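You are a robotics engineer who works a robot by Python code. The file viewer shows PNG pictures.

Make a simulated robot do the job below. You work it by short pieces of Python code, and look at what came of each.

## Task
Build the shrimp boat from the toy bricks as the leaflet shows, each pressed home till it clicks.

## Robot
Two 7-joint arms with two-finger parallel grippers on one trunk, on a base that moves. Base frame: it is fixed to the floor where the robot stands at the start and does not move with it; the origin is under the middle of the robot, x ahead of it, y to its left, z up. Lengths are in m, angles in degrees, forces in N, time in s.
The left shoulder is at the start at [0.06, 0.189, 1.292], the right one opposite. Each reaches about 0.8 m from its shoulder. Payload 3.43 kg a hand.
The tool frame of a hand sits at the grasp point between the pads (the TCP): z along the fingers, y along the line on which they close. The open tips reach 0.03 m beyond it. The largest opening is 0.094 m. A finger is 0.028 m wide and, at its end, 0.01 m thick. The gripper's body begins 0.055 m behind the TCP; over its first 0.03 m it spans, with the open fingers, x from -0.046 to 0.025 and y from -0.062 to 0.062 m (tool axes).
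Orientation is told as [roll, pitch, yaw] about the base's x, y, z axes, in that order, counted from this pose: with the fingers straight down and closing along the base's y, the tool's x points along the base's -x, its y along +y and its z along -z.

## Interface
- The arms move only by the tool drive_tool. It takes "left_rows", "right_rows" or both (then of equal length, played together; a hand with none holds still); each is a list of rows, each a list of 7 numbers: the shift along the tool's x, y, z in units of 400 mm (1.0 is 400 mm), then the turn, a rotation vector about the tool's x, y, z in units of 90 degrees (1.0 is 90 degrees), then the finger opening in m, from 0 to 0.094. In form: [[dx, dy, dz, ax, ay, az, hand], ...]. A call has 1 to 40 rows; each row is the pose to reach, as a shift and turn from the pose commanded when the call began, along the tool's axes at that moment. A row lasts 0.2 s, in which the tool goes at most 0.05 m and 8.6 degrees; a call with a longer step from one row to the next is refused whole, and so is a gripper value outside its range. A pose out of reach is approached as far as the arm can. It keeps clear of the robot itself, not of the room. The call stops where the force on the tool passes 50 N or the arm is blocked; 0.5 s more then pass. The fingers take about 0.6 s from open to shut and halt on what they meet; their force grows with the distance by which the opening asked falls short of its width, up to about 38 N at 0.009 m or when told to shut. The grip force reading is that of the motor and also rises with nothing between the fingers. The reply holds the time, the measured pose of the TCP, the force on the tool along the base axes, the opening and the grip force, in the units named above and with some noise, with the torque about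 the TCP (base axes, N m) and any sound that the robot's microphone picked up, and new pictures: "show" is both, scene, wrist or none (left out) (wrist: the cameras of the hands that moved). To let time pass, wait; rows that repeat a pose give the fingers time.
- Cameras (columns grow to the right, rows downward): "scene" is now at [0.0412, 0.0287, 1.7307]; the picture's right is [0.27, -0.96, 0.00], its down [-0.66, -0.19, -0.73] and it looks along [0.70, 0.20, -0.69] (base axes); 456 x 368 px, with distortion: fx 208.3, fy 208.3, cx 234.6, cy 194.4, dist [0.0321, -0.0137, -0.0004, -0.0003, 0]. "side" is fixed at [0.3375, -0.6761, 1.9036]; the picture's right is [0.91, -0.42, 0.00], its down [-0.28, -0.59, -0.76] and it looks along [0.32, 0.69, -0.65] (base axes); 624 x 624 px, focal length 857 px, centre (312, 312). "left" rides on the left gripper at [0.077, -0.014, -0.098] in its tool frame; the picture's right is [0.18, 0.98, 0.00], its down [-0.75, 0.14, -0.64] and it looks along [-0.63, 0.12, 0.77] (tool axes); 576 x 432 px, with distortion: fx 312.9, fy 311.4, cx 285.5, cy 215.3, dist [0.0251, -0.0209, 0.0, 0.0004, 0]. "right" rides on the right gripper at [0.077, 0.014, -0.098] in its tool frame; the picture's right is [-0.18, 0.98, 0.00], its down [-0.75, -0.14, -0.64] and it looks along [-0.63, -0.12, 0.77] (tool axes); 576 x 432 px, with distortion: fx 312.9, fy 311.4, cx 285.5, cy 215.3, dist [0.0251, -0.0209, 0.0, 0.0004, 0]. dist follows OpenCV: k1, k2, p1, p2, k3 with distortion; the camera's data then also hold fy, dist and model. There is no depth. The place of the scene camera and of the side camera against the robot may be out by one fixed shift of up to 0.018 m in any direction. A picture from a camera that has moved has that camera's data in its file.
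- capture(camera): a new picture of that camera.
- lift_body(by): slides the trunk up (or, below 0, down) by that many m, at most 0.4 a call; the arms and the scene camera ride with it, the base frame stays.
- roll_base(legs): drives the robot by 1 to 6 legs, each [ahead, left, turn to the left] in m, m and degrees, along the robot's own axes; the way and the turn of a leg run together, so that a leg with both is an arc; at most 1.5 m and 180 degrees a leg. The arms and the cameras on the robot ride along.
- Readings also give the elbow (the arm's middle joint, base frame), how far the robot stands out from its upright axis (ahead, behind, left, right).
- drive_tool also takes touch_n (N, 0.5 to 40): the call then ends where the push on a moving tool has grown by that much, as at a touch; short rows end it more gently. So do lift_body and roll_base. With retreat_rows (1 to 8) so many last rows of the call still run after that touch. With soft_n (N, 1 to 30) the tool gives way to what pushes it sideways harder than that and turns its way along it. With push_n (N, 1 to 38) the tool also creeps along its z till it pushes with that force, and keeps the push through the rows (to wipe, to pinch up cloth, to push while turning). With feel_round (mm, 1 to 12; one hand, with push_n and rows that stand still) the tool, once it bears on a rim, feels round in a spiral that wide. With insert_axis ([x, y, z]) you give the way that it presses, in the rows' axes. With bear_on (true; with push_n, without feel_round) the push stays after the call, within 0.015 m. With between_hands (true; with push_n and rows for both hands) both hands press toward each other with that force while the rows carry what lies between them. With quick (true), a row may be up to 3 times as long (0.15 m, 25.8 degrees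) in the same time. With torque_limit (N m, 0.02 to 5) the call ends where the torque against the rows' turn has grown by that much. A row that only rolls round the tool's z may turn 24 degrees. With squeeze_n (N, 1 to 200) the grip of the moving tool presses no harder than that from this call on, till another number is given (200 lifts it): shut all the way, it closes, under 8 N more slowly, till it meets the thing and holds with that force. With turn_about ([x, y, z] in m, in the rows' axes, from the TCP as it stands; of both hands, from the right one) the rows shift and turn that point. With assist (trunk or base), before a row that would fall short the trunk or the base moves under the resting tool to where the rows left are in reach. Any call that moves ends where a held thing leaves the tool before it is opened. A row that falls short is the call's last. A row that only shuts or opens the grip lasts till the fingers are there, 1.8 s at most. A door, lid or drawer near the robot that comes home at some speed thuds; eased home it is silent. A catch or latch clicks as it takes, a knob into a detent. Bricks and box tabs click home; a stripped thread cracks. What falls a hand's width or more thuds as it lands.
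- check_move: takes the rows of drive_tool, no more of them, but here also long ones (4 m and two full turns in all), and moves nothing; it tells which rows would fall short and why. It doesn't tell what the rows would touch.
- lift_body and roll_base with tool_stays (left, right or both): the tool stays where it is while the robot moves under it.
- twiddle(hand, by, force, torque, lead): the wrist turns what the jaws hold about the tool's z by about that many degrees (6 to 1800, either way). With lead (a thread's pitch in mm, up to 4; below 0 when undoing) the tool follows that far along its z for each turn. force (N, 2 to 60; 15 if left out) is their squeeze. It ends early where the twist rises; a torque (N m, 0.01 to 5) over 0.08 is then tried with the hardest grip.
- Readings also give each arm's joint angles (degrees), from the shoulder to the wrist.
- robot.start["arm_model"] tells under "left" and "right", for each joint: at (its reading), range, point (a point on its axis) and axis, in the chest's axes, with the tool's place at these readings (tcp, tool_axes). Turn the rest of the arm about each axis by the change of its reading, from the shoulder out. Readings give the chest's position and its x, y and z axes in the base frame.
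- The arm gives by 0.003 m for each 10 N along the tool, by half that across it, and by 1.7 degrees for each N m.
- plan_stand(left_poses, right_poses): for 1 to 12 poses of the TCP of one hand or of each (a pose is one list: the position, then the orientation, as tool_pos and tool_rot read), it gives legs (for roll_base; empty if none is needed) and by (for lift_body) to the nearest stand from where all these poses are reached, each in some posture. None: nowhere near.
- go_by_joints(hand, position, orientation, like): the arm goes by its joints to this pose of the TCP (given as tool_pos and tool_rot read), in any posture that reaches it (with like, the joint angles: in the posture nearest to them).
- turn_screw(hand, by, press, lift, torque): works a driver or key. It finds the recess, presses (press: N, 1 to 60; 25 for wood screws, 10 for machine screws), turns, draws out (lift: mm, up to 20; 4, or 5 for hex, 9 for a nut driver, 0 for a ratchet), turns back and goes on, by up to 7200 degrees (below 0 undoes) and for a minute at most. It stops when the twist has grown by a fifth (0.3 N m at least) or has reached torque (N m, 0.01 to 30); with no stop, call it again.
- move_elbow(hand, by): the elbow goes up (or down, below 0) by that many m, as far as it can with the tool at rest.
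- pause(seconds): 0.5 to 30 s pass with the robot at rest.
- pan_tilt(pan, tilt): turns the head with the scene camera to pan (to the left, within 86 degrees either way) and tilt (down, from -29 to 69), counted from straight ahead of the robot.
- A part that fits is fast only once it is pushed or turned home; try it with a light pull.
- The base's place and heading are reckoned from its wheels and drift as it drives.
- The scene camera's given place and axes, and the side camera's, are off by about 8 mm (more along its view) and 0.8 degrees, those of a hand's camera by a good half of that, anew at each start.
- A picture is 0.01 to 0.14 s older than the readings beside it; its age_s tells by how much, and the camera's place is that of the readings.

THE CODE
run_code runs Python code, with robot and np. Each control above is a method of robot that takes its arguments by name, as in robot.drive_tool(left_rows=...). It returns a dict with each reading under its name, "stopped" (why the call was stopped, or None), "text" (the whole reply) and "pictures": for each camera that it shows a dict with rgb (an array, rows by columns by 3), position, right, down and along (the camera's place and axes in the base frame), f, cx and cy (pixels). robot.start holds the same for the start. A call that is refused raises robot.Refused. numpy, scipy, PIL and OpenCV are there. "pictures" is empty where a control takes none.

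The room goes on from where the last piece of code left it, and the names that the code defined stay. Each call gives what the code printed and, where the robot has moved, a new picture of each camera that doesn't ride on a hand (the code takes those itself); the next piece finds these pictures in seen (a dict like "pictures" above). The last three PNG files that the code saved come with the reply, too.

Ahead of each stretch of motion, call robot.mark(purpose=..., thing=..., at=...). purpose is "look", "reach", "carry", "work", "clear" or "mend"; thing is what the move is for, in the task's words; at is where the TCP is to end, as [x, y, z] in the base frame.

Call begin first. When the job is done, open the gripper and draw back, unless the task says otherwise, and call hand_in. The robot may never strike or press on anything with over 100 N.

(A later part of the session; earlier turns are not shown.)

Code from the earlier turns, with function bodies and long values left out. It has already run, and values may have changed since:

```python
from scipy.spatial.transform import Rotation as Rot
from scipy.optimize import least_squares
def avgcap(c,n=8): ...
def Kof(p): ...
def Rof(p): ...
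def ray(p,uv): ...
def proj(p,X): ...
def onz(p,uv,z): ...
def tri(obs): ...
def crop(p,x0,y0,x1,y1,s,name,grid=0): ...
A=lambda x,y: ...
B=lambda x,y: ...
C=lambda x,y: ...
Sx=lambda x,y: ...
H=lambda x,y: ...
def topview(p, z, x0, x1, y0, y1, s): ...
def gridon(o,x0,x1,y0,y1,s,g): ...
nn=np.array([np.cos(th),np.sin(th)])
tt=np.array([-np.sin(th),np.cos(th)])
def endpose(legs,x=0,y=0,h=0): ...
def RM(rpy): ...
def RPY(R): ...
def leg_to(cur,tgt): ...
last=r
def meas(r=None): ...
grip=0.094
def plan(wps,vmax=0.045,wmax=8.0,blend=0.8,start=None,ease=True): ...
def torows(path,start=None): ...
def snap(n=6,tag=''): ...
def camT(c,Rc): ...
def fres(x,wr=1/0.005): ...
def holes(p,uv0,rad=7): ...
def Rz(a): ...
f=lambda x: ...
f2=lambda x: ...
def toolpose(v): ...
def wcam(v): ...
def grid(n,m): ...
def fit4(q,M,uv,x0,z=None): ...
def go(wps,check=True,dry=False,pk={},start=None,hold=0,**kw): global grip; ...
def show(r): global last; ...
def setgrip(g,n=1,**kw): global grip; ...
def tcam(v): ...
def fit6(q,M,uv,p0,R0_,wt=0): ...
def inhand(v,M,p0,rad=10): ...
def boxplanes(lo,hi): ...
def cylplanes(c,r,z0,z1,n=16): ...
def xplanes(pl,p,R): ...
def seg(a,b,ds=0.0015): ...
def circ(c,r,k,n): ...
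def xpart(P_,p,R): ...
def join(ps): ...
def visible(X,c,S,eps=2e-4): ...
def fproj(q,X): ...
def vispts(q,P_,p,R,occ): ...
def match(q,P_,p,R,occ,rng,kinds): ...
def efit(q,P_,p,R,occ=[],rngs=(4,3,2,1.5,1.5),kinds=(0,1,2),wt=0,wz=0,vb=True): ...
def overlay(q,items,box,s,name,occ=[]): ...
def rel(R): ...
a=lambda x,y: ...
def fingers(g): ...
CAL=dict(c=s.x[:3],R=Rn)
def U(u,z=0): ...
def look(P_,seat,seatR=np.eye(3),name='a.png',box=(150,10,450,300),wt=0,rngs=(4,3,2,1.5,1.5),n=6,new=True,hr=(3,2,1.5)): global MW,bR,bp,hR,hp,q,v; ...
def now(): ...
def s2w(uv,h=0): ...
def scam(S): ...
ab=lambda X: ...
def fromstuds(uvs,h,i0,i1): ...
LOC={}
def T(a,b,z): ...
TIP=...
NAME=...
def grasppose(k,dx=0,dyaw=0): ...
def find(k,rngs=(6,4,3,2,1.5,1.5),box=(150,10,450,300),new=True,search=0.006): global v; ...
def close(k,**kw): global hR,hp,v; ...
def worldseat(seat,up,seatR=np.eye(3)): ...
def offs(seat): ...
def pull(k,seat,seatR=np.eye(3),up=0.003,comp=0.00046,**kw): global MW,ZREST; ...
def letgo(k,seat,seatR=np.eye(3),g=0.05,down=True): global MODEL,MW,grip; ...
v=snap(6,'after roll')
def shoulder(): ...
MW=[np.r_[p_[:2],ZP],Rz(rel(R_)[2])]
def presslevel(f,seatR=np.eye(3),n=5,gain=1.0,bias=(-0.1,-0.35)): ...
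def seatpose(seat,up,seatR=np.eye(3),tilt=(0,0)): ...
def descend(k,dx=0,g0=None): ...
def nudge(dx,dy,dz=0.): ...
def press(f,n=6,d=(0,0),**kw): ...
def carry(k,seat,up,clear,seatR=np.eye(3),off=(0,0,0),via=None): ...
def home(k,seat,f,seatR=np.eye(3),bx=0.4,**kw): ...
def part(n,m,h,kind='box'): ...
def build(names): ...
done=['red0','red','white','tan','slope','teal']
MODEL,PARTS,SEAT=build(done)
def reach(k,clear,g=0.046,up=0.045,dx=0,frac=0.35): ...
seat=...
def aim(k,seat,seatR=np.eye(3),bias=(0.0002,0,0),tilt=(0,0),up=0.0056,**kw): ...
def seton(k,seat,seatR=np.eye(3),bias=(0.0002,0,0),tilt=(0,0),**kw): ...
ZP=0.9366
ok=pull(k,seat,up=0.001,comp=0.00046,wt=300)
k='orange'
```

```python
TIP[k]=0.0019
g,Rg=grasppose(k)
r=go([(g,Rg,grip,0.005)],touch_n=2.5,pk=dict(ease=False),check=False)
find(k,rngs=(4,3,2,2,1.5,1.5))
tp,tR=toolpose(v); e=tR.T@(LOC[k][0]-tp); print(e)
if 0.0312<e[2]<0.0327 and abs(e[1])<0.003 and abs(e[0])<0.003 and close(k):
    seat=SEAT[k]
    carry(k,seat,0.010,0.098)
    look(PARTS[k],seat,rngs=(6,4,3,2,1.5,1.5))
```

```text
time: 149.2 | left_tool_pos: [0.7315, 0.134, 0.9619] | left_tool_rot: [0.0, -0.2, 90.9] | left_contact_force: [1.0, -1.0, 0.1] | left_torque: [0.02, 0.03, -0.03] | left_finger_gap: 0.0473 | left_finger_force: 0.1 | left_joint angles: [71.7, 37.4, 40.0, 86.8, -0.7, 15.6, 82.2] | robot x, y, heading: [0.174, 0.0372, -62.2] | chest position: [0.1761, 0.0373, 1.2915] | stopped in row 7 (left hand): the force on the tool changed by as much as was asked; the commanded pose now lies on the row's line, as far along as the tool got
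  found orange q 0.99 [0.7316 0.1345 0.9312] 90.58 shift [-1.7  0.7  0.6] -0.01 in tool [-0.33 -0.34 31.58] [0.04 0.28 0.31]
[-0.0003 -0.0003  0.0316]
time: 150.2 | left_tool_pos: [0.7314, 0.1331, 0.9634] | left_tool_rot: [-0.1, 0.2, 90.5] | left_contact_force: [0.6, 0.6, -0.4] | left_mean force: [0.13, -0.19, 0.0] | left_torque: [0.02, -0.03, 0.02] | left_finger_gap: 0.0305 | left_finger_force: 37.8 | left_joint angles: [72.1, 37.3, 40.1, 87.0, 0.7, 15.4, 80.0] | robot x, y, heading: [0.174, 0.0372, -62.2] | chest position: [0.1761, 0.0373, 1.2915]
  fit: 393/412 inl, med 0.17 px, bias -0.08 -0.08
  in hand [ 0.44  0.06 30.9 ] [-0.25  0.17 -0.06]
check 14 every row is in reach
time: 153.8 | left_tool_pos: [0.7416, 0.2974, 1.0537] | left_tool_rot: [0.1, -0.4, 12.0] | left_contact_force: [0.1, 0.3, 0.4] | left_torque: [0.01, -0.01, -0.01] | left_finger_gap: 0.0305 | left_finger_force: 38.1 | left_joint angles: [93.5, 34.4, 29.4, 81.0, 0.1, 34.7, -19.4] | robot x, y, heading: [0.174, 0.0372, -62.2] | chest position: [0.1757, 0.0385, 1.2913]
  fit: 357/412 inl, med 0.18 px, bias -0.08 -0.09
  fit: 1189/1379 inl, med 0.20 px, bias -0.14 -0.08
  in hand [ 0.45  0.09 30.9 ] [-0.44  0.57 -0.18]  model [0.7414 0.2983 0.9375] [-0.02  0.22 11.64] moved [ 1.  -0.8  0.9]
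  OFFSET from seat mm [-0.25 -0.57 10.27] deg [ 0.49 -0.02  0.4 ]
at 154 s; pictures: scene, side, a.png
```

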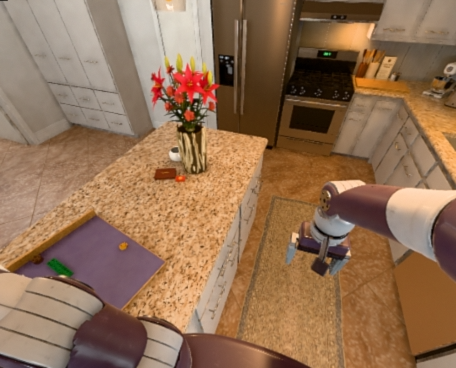

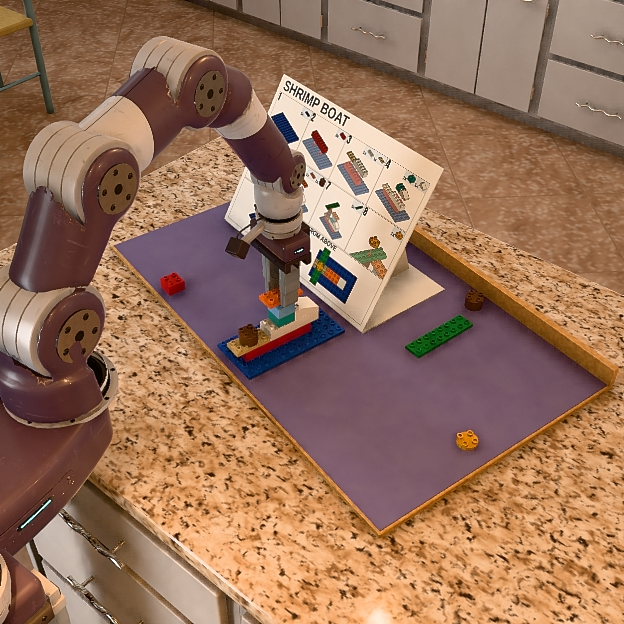

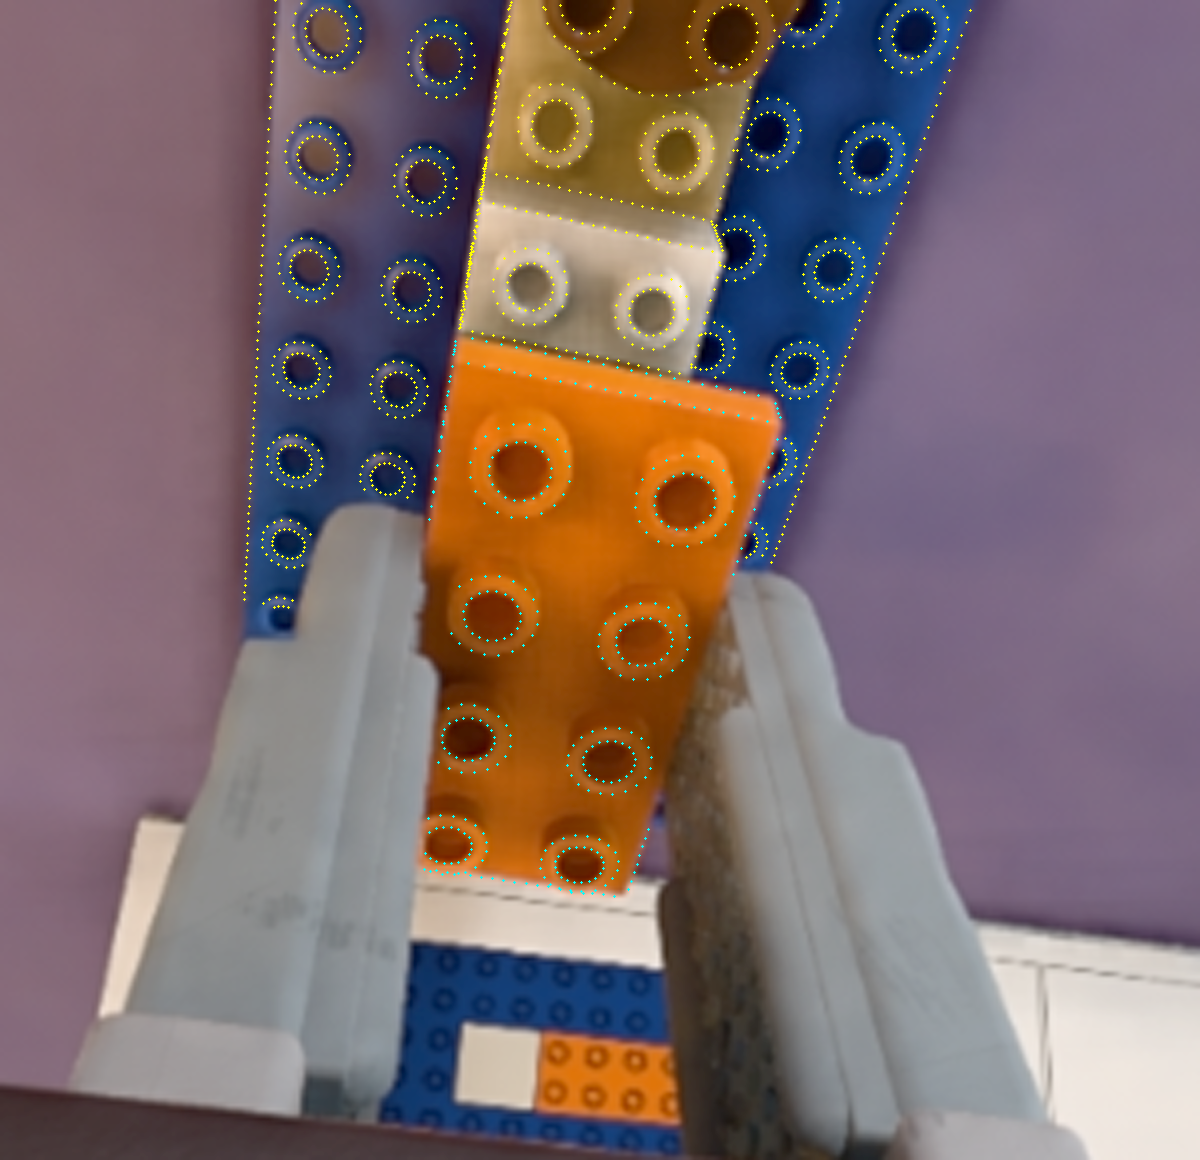

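```python
aim(k,seat,tilt=(-0.3,0.3))
ok=seton(k,seat); print(ok)
```

```text
time: 154.7 | left_tool_pos: [0.7421, 0.2982, 1.0499] | left_tool_rot: [-0.3, 0.2, 11.3] | left_contact_force: [-0.3, 0.0, 0.3] | left_torque: [0.01, 0.05, 0.0] | left_finger_gap: 0.0305 | left_finger_force: 38.3 | left_joint angles: [93.6, 35.7, 29.1, 80.0, 0.3, 35.3, -20.2] | robot x, y, heading: [0.174, 0.0372, -62.2] | chest position: [0.1757, 0.0386, 1.2913]
  fit: 335/412 inl, med 0.17 px, bias -0.10 -0.09
  fit: 1131/1331 inl, med 0.21 px, bias -0.13 -0.08
  in hand [ 0.41  0.13 30.92] [-0.67  0.4  -0.22]  model [0.7401 0.2982 0.937 ] [ 0.02  0.32 11.66] moved [-1.3 -0.1 -0.6]
  OFFSET from seat mm [0.89 0.05 5.31] deg [ 0.45  0.29 -0.05]
time: 156.1 | left_tool_pos: [0.743, 0.2973, 1.0479] | left_tool_rot: [-0.3, 0.3, 11.3] | left_contact_force: [0.6, 1.1, 0.2] | left_torque: [0.0, 0.0, 0.04] | left_finger_gap: 0.0305 | left_finger_force: 38.1 | left_joint angles: [93.6, 35.8, 29.3, 80.1, 0.2, 34.9, -20.1] | robot x, y, heading: [0.174, 0.0372, -62.2] | chest position: [0.1756, 0.0386, 1.2913] | stopped in row 5 (left hand): the force on the tool changed by as much as was asked; the commanded pose now lies on the row's line, as far along as the tool got
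  fit: 361/412 inl, med 0.16 px, bias -0.10 -0.09
  fit: 1123/1317 inl, med 0.19 px, bias -0.11 -0.08
  in hand [ 0.47  0.12 30.86] [-0.64  0.52 -0.23]  model [0.7416 0.2986 0.936 ] [-0.01  0.16 11.71] moved [ 1.6  0.5 -0.9]
  OFFSET from seat mm [-0.17 -0.15  3.35] deg [0.46 0.46 0.03]
True
at 156 s; pictures: scene, side, a.png
```

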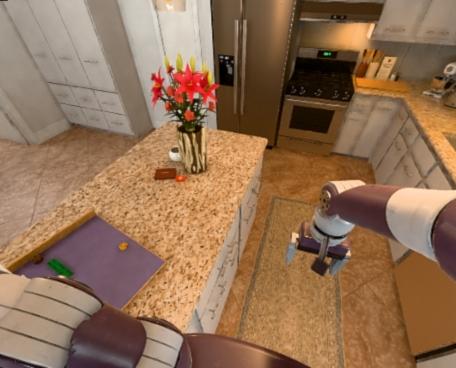

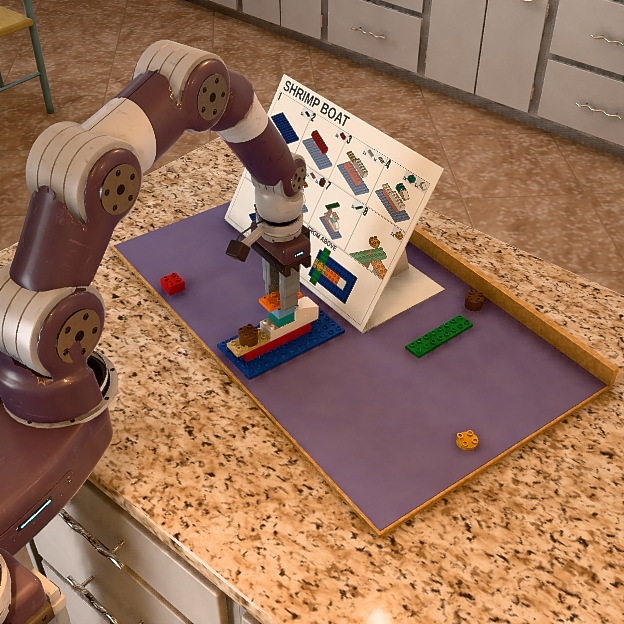

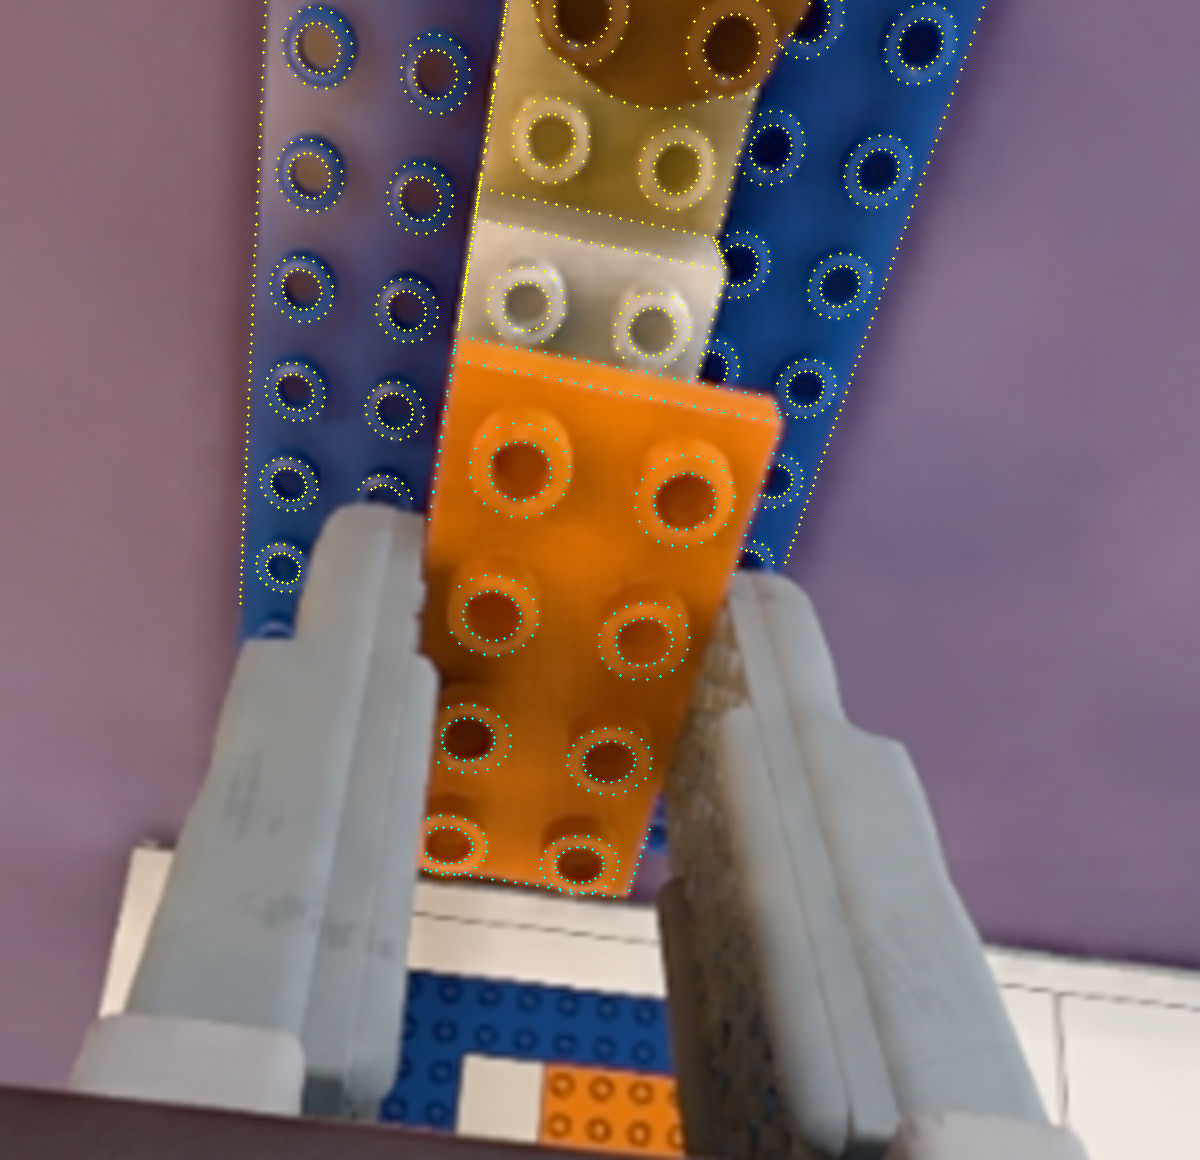

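```python
nudge(0.45,0.1,0); look(PARTS[k],seat)
o=offs(seat)
if abs(o[0]-.25)<0.4 and abs(o[1])<0.4:
    r=press(26,6); look(PARTS[k],seat)
```

```text
time: 156.5 | left_tool_pos: [0.742, 0.2984, 1.0485] | left_tool_rot: [-0.4, 0.3, 11.3] | left_contact_force: [-0.4, -1.0, 0.3] | left_torque: [0.0, 0.01, 0.02] | left_finger_gap: 0.0305 | left_finger_force: 38.2 | left_joint angles: [93.8, 35.9, 29.2, 79.9, 0.4, 35.1, -20.4] | robot x, y, heading: [0.174, 0.0372, -62.2] | chest position: [0.1756, 0.0383, 1.2913]
  fit: 364/412 inl, med 0.16 px, bias -0.10 -0.09
  fit: 1122/1316 inl, med 0.20 px, bias -0.12 -0.06
  in hand [ 0.45  0.13 30.89] [-0.65  0.49 -0.22]  model [0.7411 0.2992 0.9369] [-0.15  0.23 11.62] moved [-0.6  0.6  0.9]
  OFFSET from seat mm [-0.14 -0.13  3.29] deg [0.45 0.44 0.03]
time: 157.9 | left_tool_pos: [0.7417, 0.2995, 1.0434] | left_tool_rot: [0.0, -0.2, 11.4] | left_contact_force: [-2.4, -0.6, 25.3] | left_mean force: [-1.81, -1.06, 17.45] | left_torque: [-0.06, 0.14, -0.01] | left_finger_gap: 0.0305 | left_finger_force: 38.0 | left_joint angles: [93.6, 36.9, 29.2, 79.2, 0.2, 34.6, -20.1] | robot x, y, heading: [0.174, 0.0372, -62.2] | chest position: [0.1721, 0.0363, 1.291]
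  fit: 362/412 inl, med 0.18 px, bias -0.10 -0.08
  fit: 1126/1296 inl, med 0.20 px, bias -0.13 -0.10
  in hand [ 0.5  0.1 30.8] [-0.6   0.52 -0.25]  model [0.7429 0.2997 0.9358] [ 0.02  0.23 11.55] moved [ 1.9  0.5 -1. ]
  OFFSET from seat mm [-0.13 -0.03  0.36] deg [0.57 0.06 0.09]
at 158 s; pictures: scene, side, a.png
```

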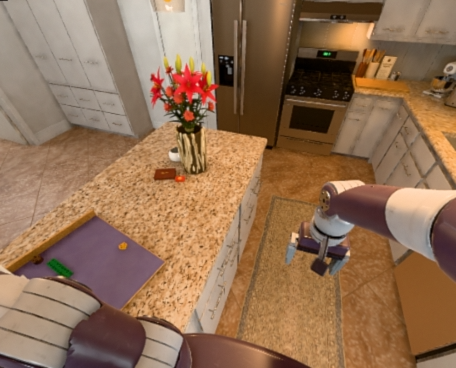

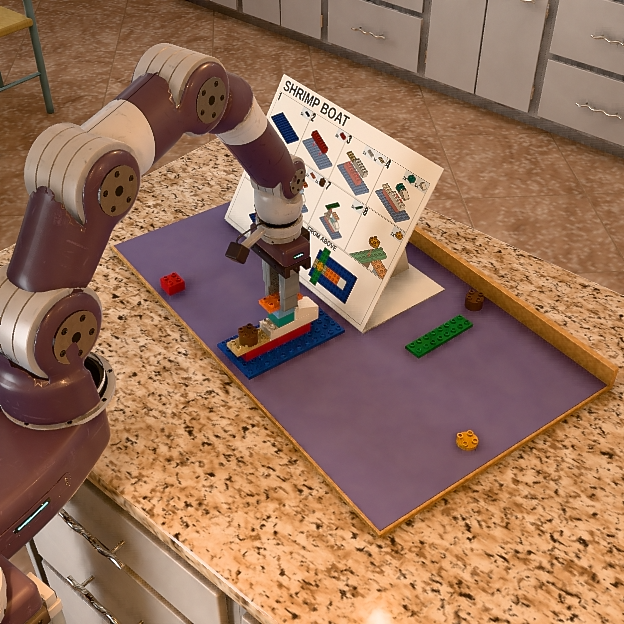

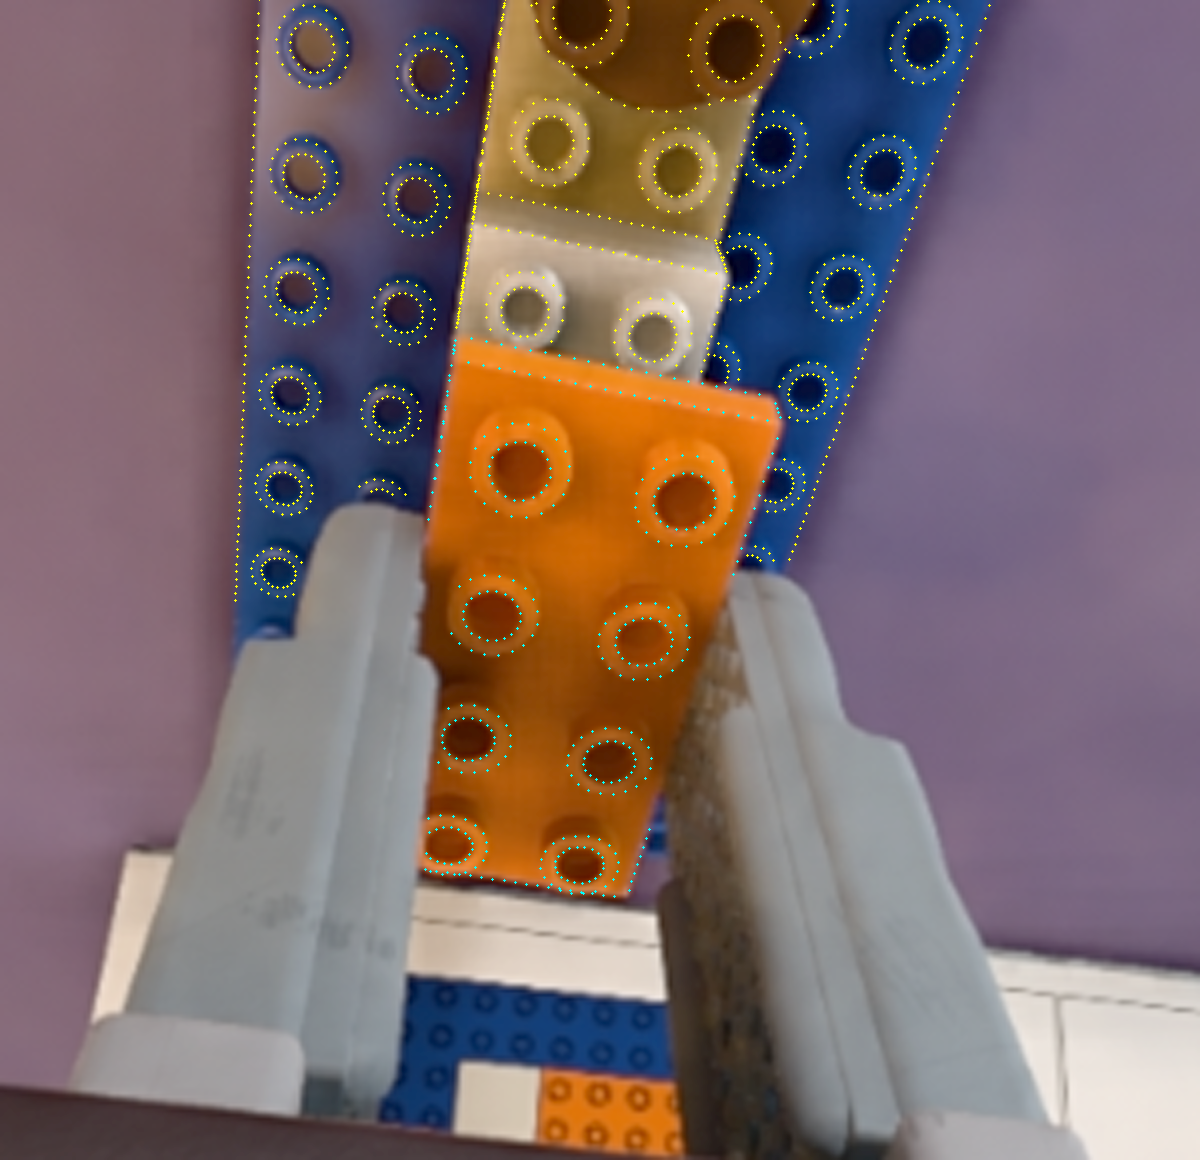

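```python
r=presslevel(37,n=4,gain=1.0,bias=(0.15,0.2)); look(PARTS[k],seat)
```

```text
time: 158.9 | left_tool_pos: [0.7417, 0.2998, 1.0432] | left_tool_rot: [-0.5, -0.1, 11.5] | left_contact_force: [-1.1, -0.7, 35.5] | left_mean force: [-2.31, -1.71, 36.05] | left_torque: [-0.19, 0.23, -0.01] | left_finger_gap: 0.0307 | left_finger_force: 37.5 | left_joint angles: [93.8, 37.5, 29.0, 78.6, 0.8, 35.2, -20.7] | robot x, y, heading: [0.174, 0.0372, -62.2] | chest position: [0.1699, 0.0356, 1.2913] | heard: click
  fit: 362/414 inl, med 0.17 px, bias -0.09 -0.08
  fit: 1093/1306 inl, med 0.21 px, bias -0.12 -0.09
  in hand [ 0.46  0.07 30.86] [-0.52  0.46 -0.16]  model [0.7419 0.3003 0.9372] [ 0.01  0.14 11.58] moved [-1.   0.6  1.3]
  OFFSET from seat mm [-0.11 -0.01  0.06] deg [0.04 0.16 0.06]
at 159 s; pictures: scene, side, a.png
```

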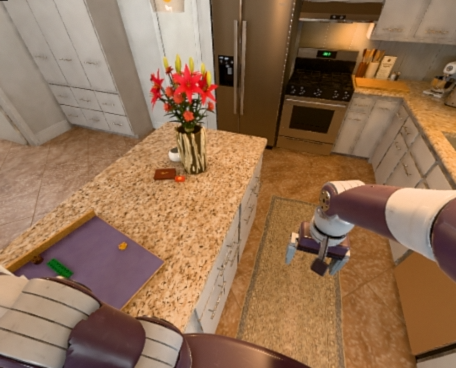

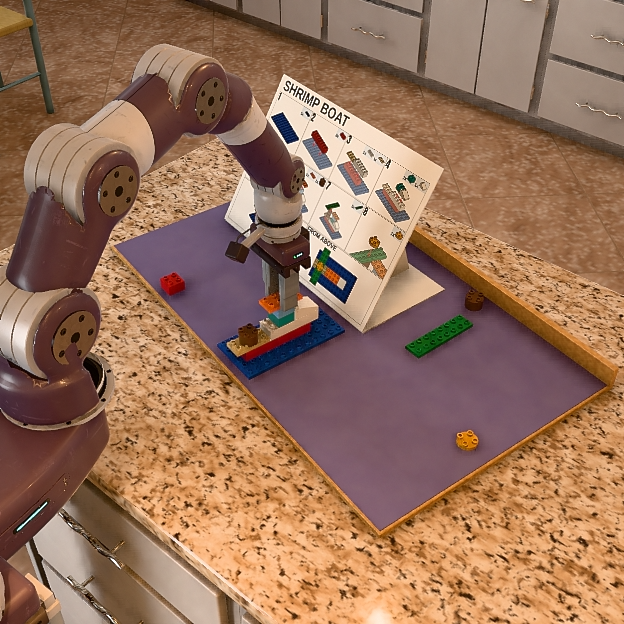

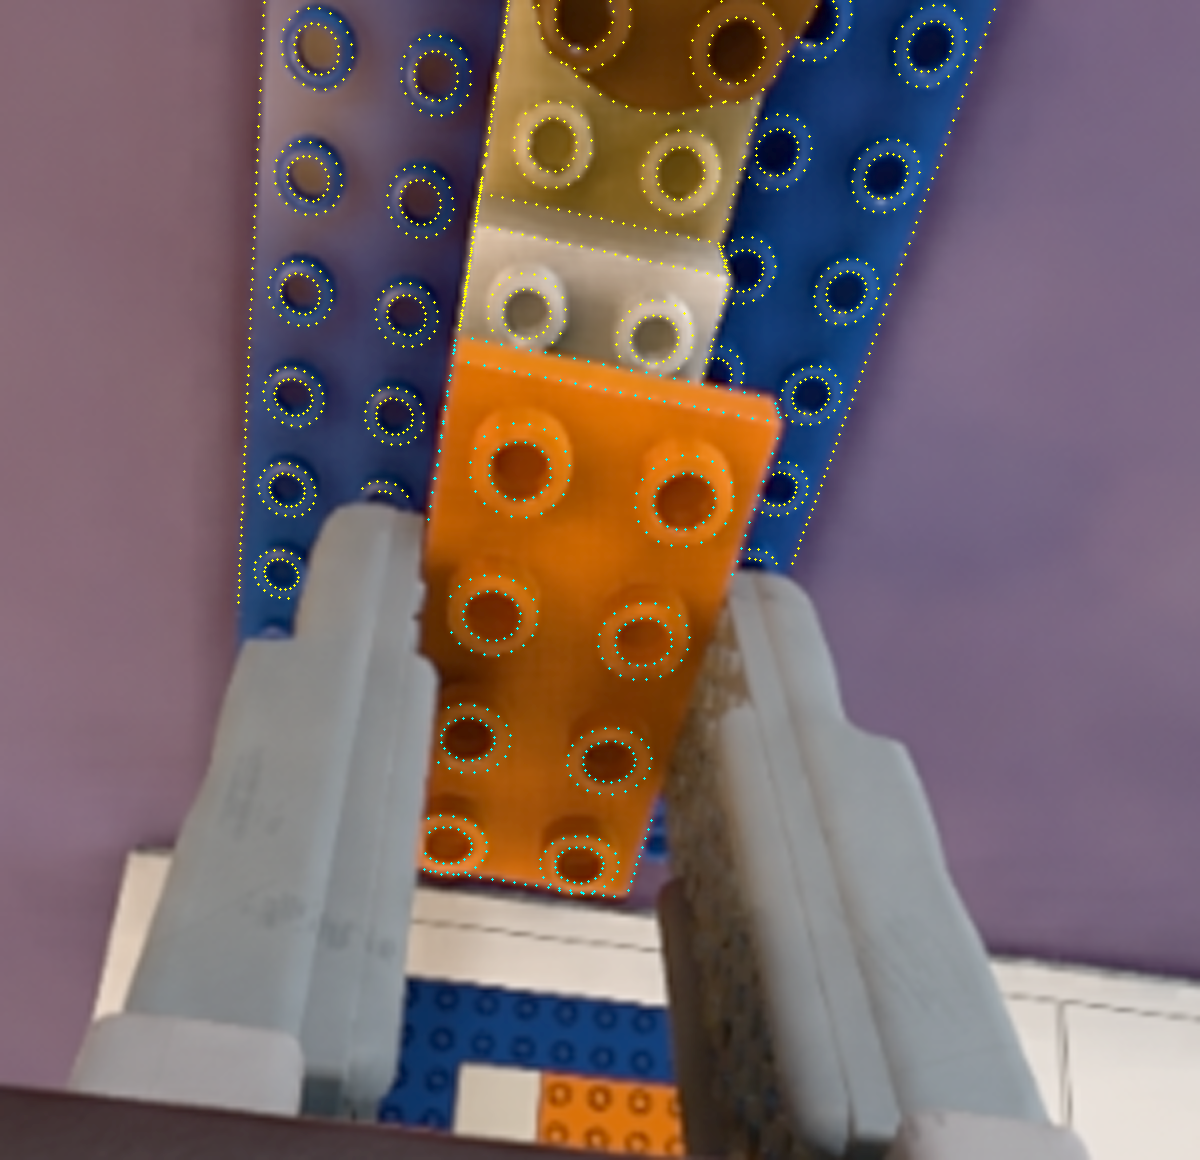

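```python
MW[0][2]=ZP; M_=[MW[0].copy(),MW[1].copy()]
ok=pull(k,seat,up=0.0015,comp=0.00048); print(ok)
w=s2w([A(1268,462),A(1000,272),A(778,112)],-0.001); print('wall base',ab(w))
for h in [0.02,0.03,0.035,0.04,0.05]: print(h,ab(s2w([A(1298,400),A(1000,200),A(720,0)],h)).round(3).tolist())
print('leaflet foot',ab(s2w([A(620,77),A(290,252)])),'brown2',ab(LOC['brown2'][0]),LOC['brown2'],LOC['green'])
for h in [0.25,0.27,0.29]: print('leaf top',h,ab(s2w([Sx(1168,542),Sx(369,68)],h)).round(3).tolist())
b=last['robot x, y, heading']
for t_ in [-0.25,-0.33,-0.4,-0.48,-0.56]:
  for d in [0.51,0.52,0.53]:
    p=nn*(0.41+d)+tt*t_; r=robot.plan_stand(left_poses=[[p[0],p[1],0.97,0,0,23]])
    if r['legs'] is not None:
        e=endpose(r['legs'],*b); print(t_,d,r['legs'],r['by'],'n,t',round(e[:2]@nn,3),round(e[:2]@tt,3))
for ph in [34,38,42]:
    R_=RM([0,-ph,27]); p=LOC['brown2'][0]+[0,0,0.017]-R_@[0,0,0.02]; print(ph,robot.plan_stand(left_poses=[[*p,0,-ph,27]])['text'])
```

```text
time: 160.2 | left_tool_pos: [0.7451, 0.2995, 1.0456] | left_tool_rot: [-0.6, 0.3, 11.4] | left_contact_force: [0.3, 0.7, -1.9] | left_torque: [0.01, 0.0, 0.02] | left_finger_gap: 0.0307 | left_finger_force: 37.9 | left_joint angles: [93.8, 36.5, 29.1, 79.4, 0.6, 35.3, -20.5] | robot x, y, heading: [0.174, 0.0372, -62.2] | chest position: [0.1768, 0.0386, 1.2906]
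  fit: 369/414 inl, med 0.16 px, bias -0.08 -0.09
  fit: 1113/1298 inl, med 0.21 px, bias -0.10 -0.07
  in hand [ 0.43  0.1  30.9 ] [-0.59  0.47 -0.22]  model [0.7424 0.2996 0.9377] [ 0.    0.24 11.59] moved [ 0.3  0.1 -0.1]
  OFFSET from seat mm [ 0.16 -0.08  0.17] deg [0.15 0.55 0.08]
  lifted 1.1 mm; gap 0.17
True
wall base [[ 0.4617 -0.0022]
 [ 0.4598  0.1363]
 [ 0.4593  0.266 ]]
0.02 [[0.478, 0.002], [0.473, 0.153], [0.474, 0.321]]
0.03 [[0.468, -0.003], [0.463, 0.147], [0.464, 0.313]]
0.035 [[0.463, -0.005], [0.458, 0.143], [0.459, 0.308]]
0.04 [[0.458, -0.008], [0.453, 0.14], [0.454, 0.304]]
0.05 [[0.448, -0.013], [0.443, 0.133], [0.444, 0.296]]
leaflet foot [[0.4188 0.3243]
 [0.2272 0.3206]] brown2 [[0.4298 0.2598]] (array([1.0796, 0.242 , 0.9296]), np.float64(43.66)) (array([0.9832, 0.1959, 0.9296]), np.float64(13.76))
leaf top 0.25 [[0.395, 0.339], [0.384, 0.77]]
leaf top 0.27 [[0.371, 0.316], [0.36, 0.735]]
leaf top 0.29 [[0.347, 0.293], [0.337, 0.699]]
-0.25 0.51 [[0.3, 0.0, 0.0]] 0.0 n,t 0.196 -0.335
-0.33 0.51 [[0.3, 0.0, 0.0]] -0.1 n,t 0.196 -0.335
-0.33 0.52 [[0.3, 0.0, 0.0]] -0.1 n,t 0.196 -0.335
-0.4 0.51 [[0.3, 0.0, 0.0]] -0.1 n,t 0.196 -0.335
-0.4 0.52 [[0.3, 0.0, 0.0]] -0.1 n,t 0.196 -0.335
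-0.4 0.53 [[0.3, 0.0, 0.0]] 0.0 n,t 0.196 -0.335
-0.48 0.51 [[0.3, 0.0, 0.0]] -0.1 n,t 0.196 -0.335
-0.48 0.52 [[0.3, 0.0, 0.0]] 0.0 n,t 0.196 -0.335
34 legs: None
by: None
38 legs: None
by: None
42 legs: None
by: None
at 160 s; pictures: scene, side, a.png
```

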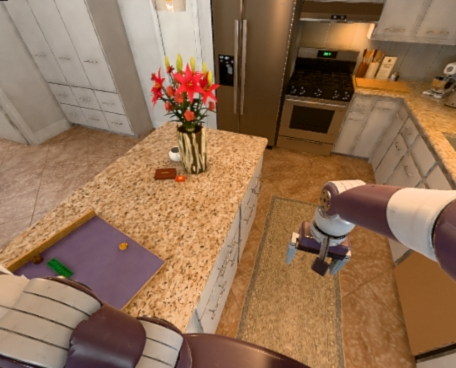

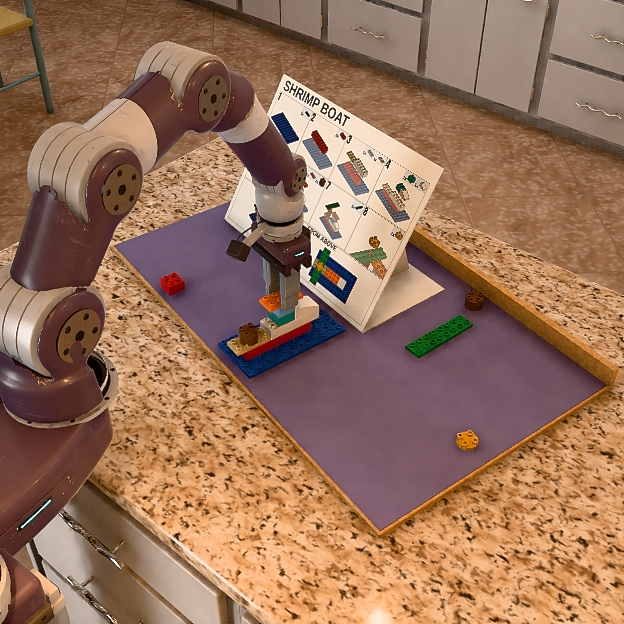

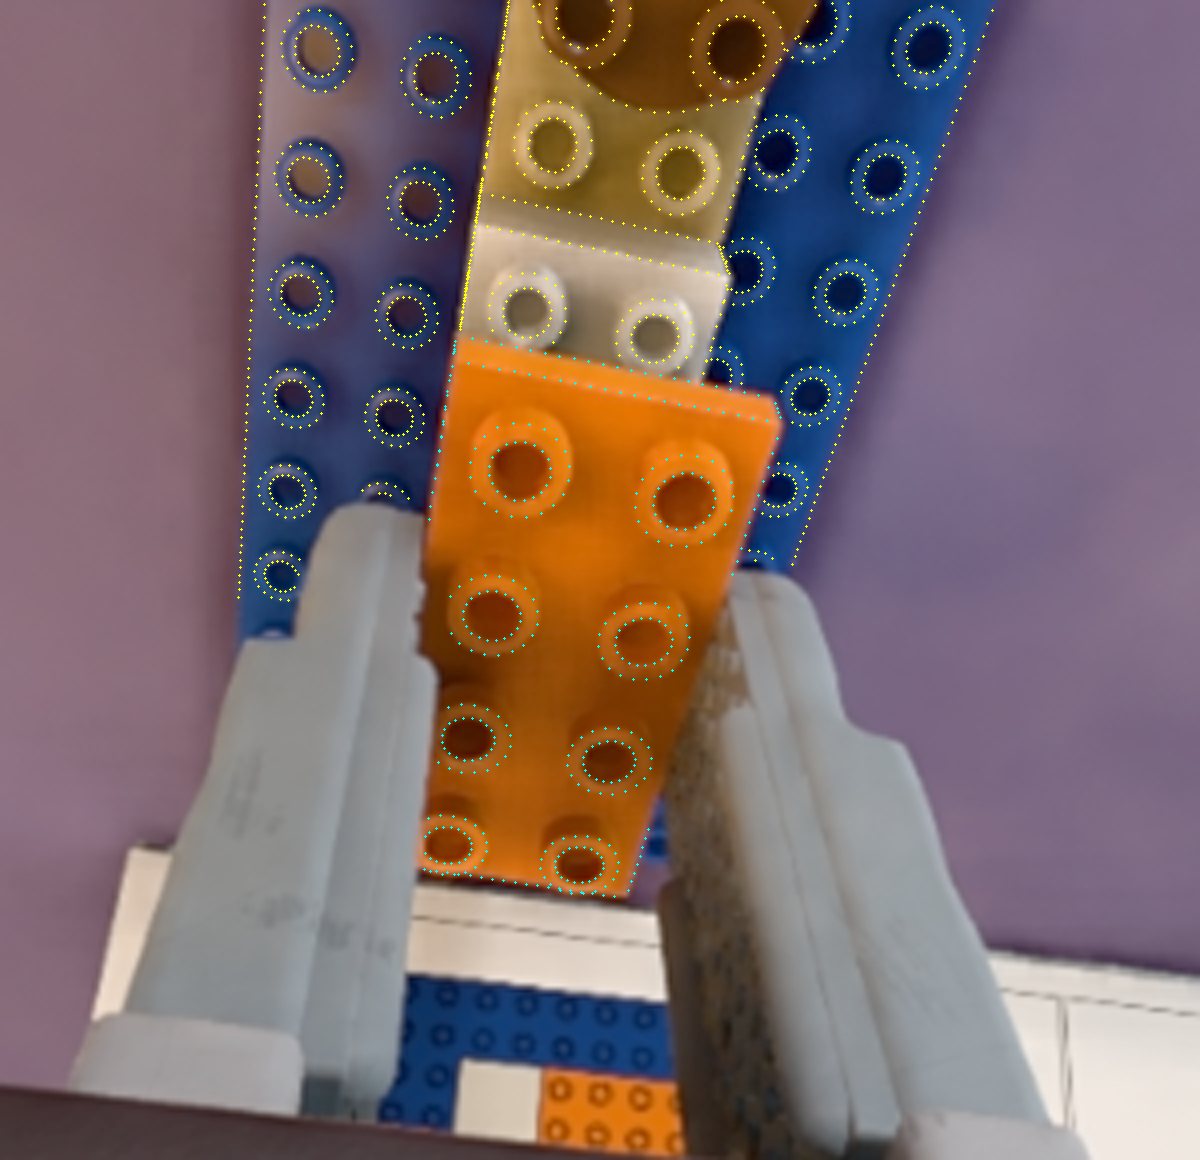

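```python
AM=robot.start['arm_model']['left']; Q0=np.array(AM['at']); RNG=np.array(AM['range'])
def fk(qd,pts=False):
    R=np.eye(3); t=np.zeros(3); J=[]
    for i in range(7):
        ax=np.array(AM['axis'][i]); ax/=np.linalg.norm(ax); p=np.array(AM['point'][i]); J.append(R@p+t)
        Ri=Rot.from_rotvec(ax*np.radians(qd[i]-Q0[i])).as_matrix(); t=t+R@(p-Ri@p); R=R@Ri
    o=(R@np.array(AM['tcp'])+t,R@np.array(AM['tool_axes']).T)
    return o+(np.array(J),) if pts else o
def ik(p,R,cp,hd,q0=None):
    C_=Rz(hd); p=C_.T@(p-cp); R=C_.T@R
    def f(x):
        a,b=fk(x); return np.r_[(a-p)*1e3,np.degrees(Rot.from_matrix(b@R.T).as_rotvec())*3,0.01*(x[2]-.3*x[3])]
    s=least_squares(f,q0 if q0 is not None else [90,60,15,50,0,30,0],bounds=(RNG[:,0],RNG[:,1])); return s.x.round(1),np.linalg.norm(s.fun[:6]).round(2)
a,b_=fk(last['left_joint angles']); print(Rz(-62.2)@a+last['chest position'],last['left_tool_pos'])
base=np.r_[0.19*nn-0.19*tt]; sh=base+(Rz(-62.2)@[.06,.189,0])[:2]; d=LOC['brown2'][0][:2]-sh; az=np.degrees(np.arctan2(d[1],d[0])); print(base,sh,np.linalg.norm(d),az)
for dz in [0,-0.06,-0.1]:
  for ph in [30,34,38,42]:
    R_=RM([0,-ph,az]); p=LOC['brown2'][0]+Rz(az)@[0.002,0,0.003]-R_@[0.014,0,0.031]
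    print(dz,ph,p,ik(p,R_,np.r_[base,1.292+dz],-62.2),ik(p+[0,0,.05],R_,np.r_[base,1.292+dz],-62.2)[1],'cam',(p+R_@CAL['c'])[2]-.93)
  for ph in [6,8,10]:
    R_=RM([0,-ph,LOC['green'][1]]); p=LOC['green'][0]+[0,0,0.003]-R_@[0,0,0.031]
    print(' green',dz,ph,ik(p,R_,np.r_[base,1.292+dz],-62.2),ik(p+[0,0,.03],R_,np.r_[base,1.292+dz],-62.2))
  print(' mast',ik(MW[0]+MW[1]@SEAT['green']+[0,0,.031],RM([0,0,11.6]),np.r_[base,1.292+dz],-62.2),ik(MW[0]+MW[1]@SEAT['green']+[0,0,.031],RM([0,-9,101.6]),np.r_[base,1.292+dz],-62.2))
  print(' yellow',ik(LOC['yellow'][0]+[0,0,.031],RM([0,0,85]),np.r_[base,1.292+dz],-62.2))
S1=avgcap('side',3); crop(S1,0,280,260,624,4,'a.png',20)
```

```text
[0.743  0.3015 1.0463] [0.7451, 0.2995, 1.0456]
[ 0.2502 -0.098 ] [ 0.4453 -0.063 ] 0.7038167635706502 25.67901974935978
0 30 [1.0784 0.2414 0.9664] (array([ 87.8, 104.9, -12.3,  19.6,  -0.2,  33.9,   0.2]), np.float64(19.06)) 10.85 cam 0.07873039753472655
0 34 [1.0763 0.2404 0.9661] (array([ 87.8, 105.5, -12.3,  19.6,  -0.2,  31.2,   0.2]), np.float64(10.03)) 1.28 cam 0.07066415850345364
0 38 [1.0742 0.2394 0.9656] (array([ 87.8, 106.2, -12.3,  19.6,  -0.2,  28.3,   0.2]), np.float64(1.32)) 0.0 cam 0.06226631773373725
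0 42 [1.0721 0.2384 0.965 ] (array([87.8, 91.7,  6.9, 23. , -0.4, 16.4,  0.4]), np.float64(0.0)) 0.0 cam 0.0535777886616593
 green 0 6 (array([ 88.3,  92.1,  -8.1,  35.1,   1.5,  55. , -13.1]), np.float64(0.04)) (array([ 88.3,  84.4,  -3.3,  38.1,   1.5,  55. , -13.1]), np.float64(0.02))
 green 0 8 (array([ 88.5,  82.5,   8.9,  29.5,   2.1,  51.4, -13.8]), np.float64(0.0)) (array([ 88.5,  76.5,  10.2,  33.9,   2.1,  51.6, -13.7]), np.float64(0.0))
 green 0 10 (array([ 88.7,  79. ,  10.5,  35. ,   3. ,  45.8, -14.6]), np.float64(0.0)) (array([ 88.7,  73.5,  11.6,  38.7,   2.9,  46.5, -14.6]), np.float64(0.0))
 mast (array([118.2,  38.3,  25.8,  86. ,  -0.1,  29.9, -44.3]), np.float64(0.0)) (array([114.9,  35.6,  27.3,  91.1, -19.2,  21.2,  66.6]), np.float64(0.0))
 yellow (array([67.7, 55.7, 21.8, 72.7, -0.1, 29.9, 79.6]), np.float64(0.0))
-0.06 30 [1.0784 0.2414 0.9664] (array([ 87.8,  98.9, -12.3,  19.6,  -0.1,  41.7,   0.2]), np.float64(9.64)) 5.57 cam 0.07873039753472655
-0.06 34 [1.0763 0.2404 0.9661] (array([ 87.8,  98.3, -10. ,  18.1,  -0.2,  39.5,   0.2]), np.float64(0.04)) 0.0 cam 0.07066415850345364
-0.06 38 [1.0742 0.2394 0.9656] (array([87.8, 81.9,  8.2, 27.3, -0.3, 24.7,  0.3]), np.float64(0.0)) 0.0 cam 0.06226631773373725
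-0.06 42 [1.0721 0.2384 0.965 ] (array([87.8, 77.2, 10.7, 35.8, -0.5, 14.3,  0.5]), np.float64(0.0)) 0.0 cam 0.0535777886616593
 green -0.06 6 (array([ 88.3,  83.4, -11.8,  47.4,   1.5,  55. , -13.1]), np.float64(0.47)) (array([ 88.3,  78.8, -12.2,  51.9,   1.5,  55. , -13.1]), np.float64(2.53))
 green -0.06 8 (array([ 88.5,  71.7,  11. ,  36.7,   2.1,  52.9, -13.7]), np.float64(0.0)) (array([ 88.5,  67.5,  11.5,  38.3,   2. ,  54.9, -13.6]), np.float64(0.0))
 green -0.06 10 (array([ 88.7,  68.8,  12.3,  41.1,   2.9,  48. , -14.4]), np.float64(0.0)) (array([ 88.7,  64.8,  12.8,  42.6,   2.8,  50.2, -14.3]), np.float64(0.0))
 mast (array([118.2,  29.6,  26.1,  86.9,  -0.1,  37.5, -44.3]), np.float64(0.0)) (array([114.9,  26.4,  27.6,  92. , -14.3,  28.8,  61.2]), np.float64(0.0))
 yellow (array([67.7, 46.1, 22.8, 76.1, -0.1, 35. , 79.6]), np.float64(0.0))
-0.1 30 [1.0784 0.2414 0.9664] (array([ 87.8,  94.9, -12.3,  19.6,  -0.1,  46.4,   0.2]), np.float64(6.13)) 4.59 cam 0.07873039753472655
-0.1 34 [1.0763 0.2404 0.9661] (array([87.8, 83. ,  5.5, 18.4, -0.2, 39.1,  0.2]), np.float64(0.0)) 0.0 cam 0.07066415850345364
-0.1 38 [1.0742 0.2394 0.9656] (array([87.8, 74.6,  9.7, 32.2, -0.3, 25.6,  0.3]), np.float64(0.0)) 0.0 cam 0.06226631773373725
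-0.1 42 [1.0721 0.2384 0.965 ] (array([87.8, 70.5, 11.9, 39.8, -0.4, 15.8,  0.4]), np.float64(0.0)) 0.0 cam 0.0535777886616593
 green -0.1 6 (array([ 88.3,  77.2, -12.3,  53.2,   1.5,  55. , -13.1]), np.float64(3.44)) (array([ 88.3,  72.7, -12.3,  56.7,   1.5,  55. , -13.1]), np.float64(6.78))
 green -0.1 8 (array([ 88.5,  67.4,   8.3,  41.5,   2. ,  55. , -13.6]), np.float64(0.0)) (array([ 88.5,  72.7, -12. ,  56.3,   2. ,  55. , -13.6]), np.float64(1.04))
 green -0.1 10 (array([ 88.7,  63.5,  12.9,  42.9,   2.7,  51. , -14.3]), np.float64(0.0)) (array([ 88.7,  60.2,  13. ,  43.2,   2.6,  53.9, -14.1]), np.float64(0.0))
 mast (array([118.2,  24.6,  25.9,  86.3,  -0.1,  43.3, -44.3]), np.float64(0.0)) (array([114.9,  21. ,  27.4,  91.5, -12.1,  34.7,  58.5]), np.float64(0.0))
 yellow (array([67.7, 40.4, 23.2, 77.2, -0.1, 39.3, 79.6]), np.float64(0.0))
at 160 s; pictures: a.png
```

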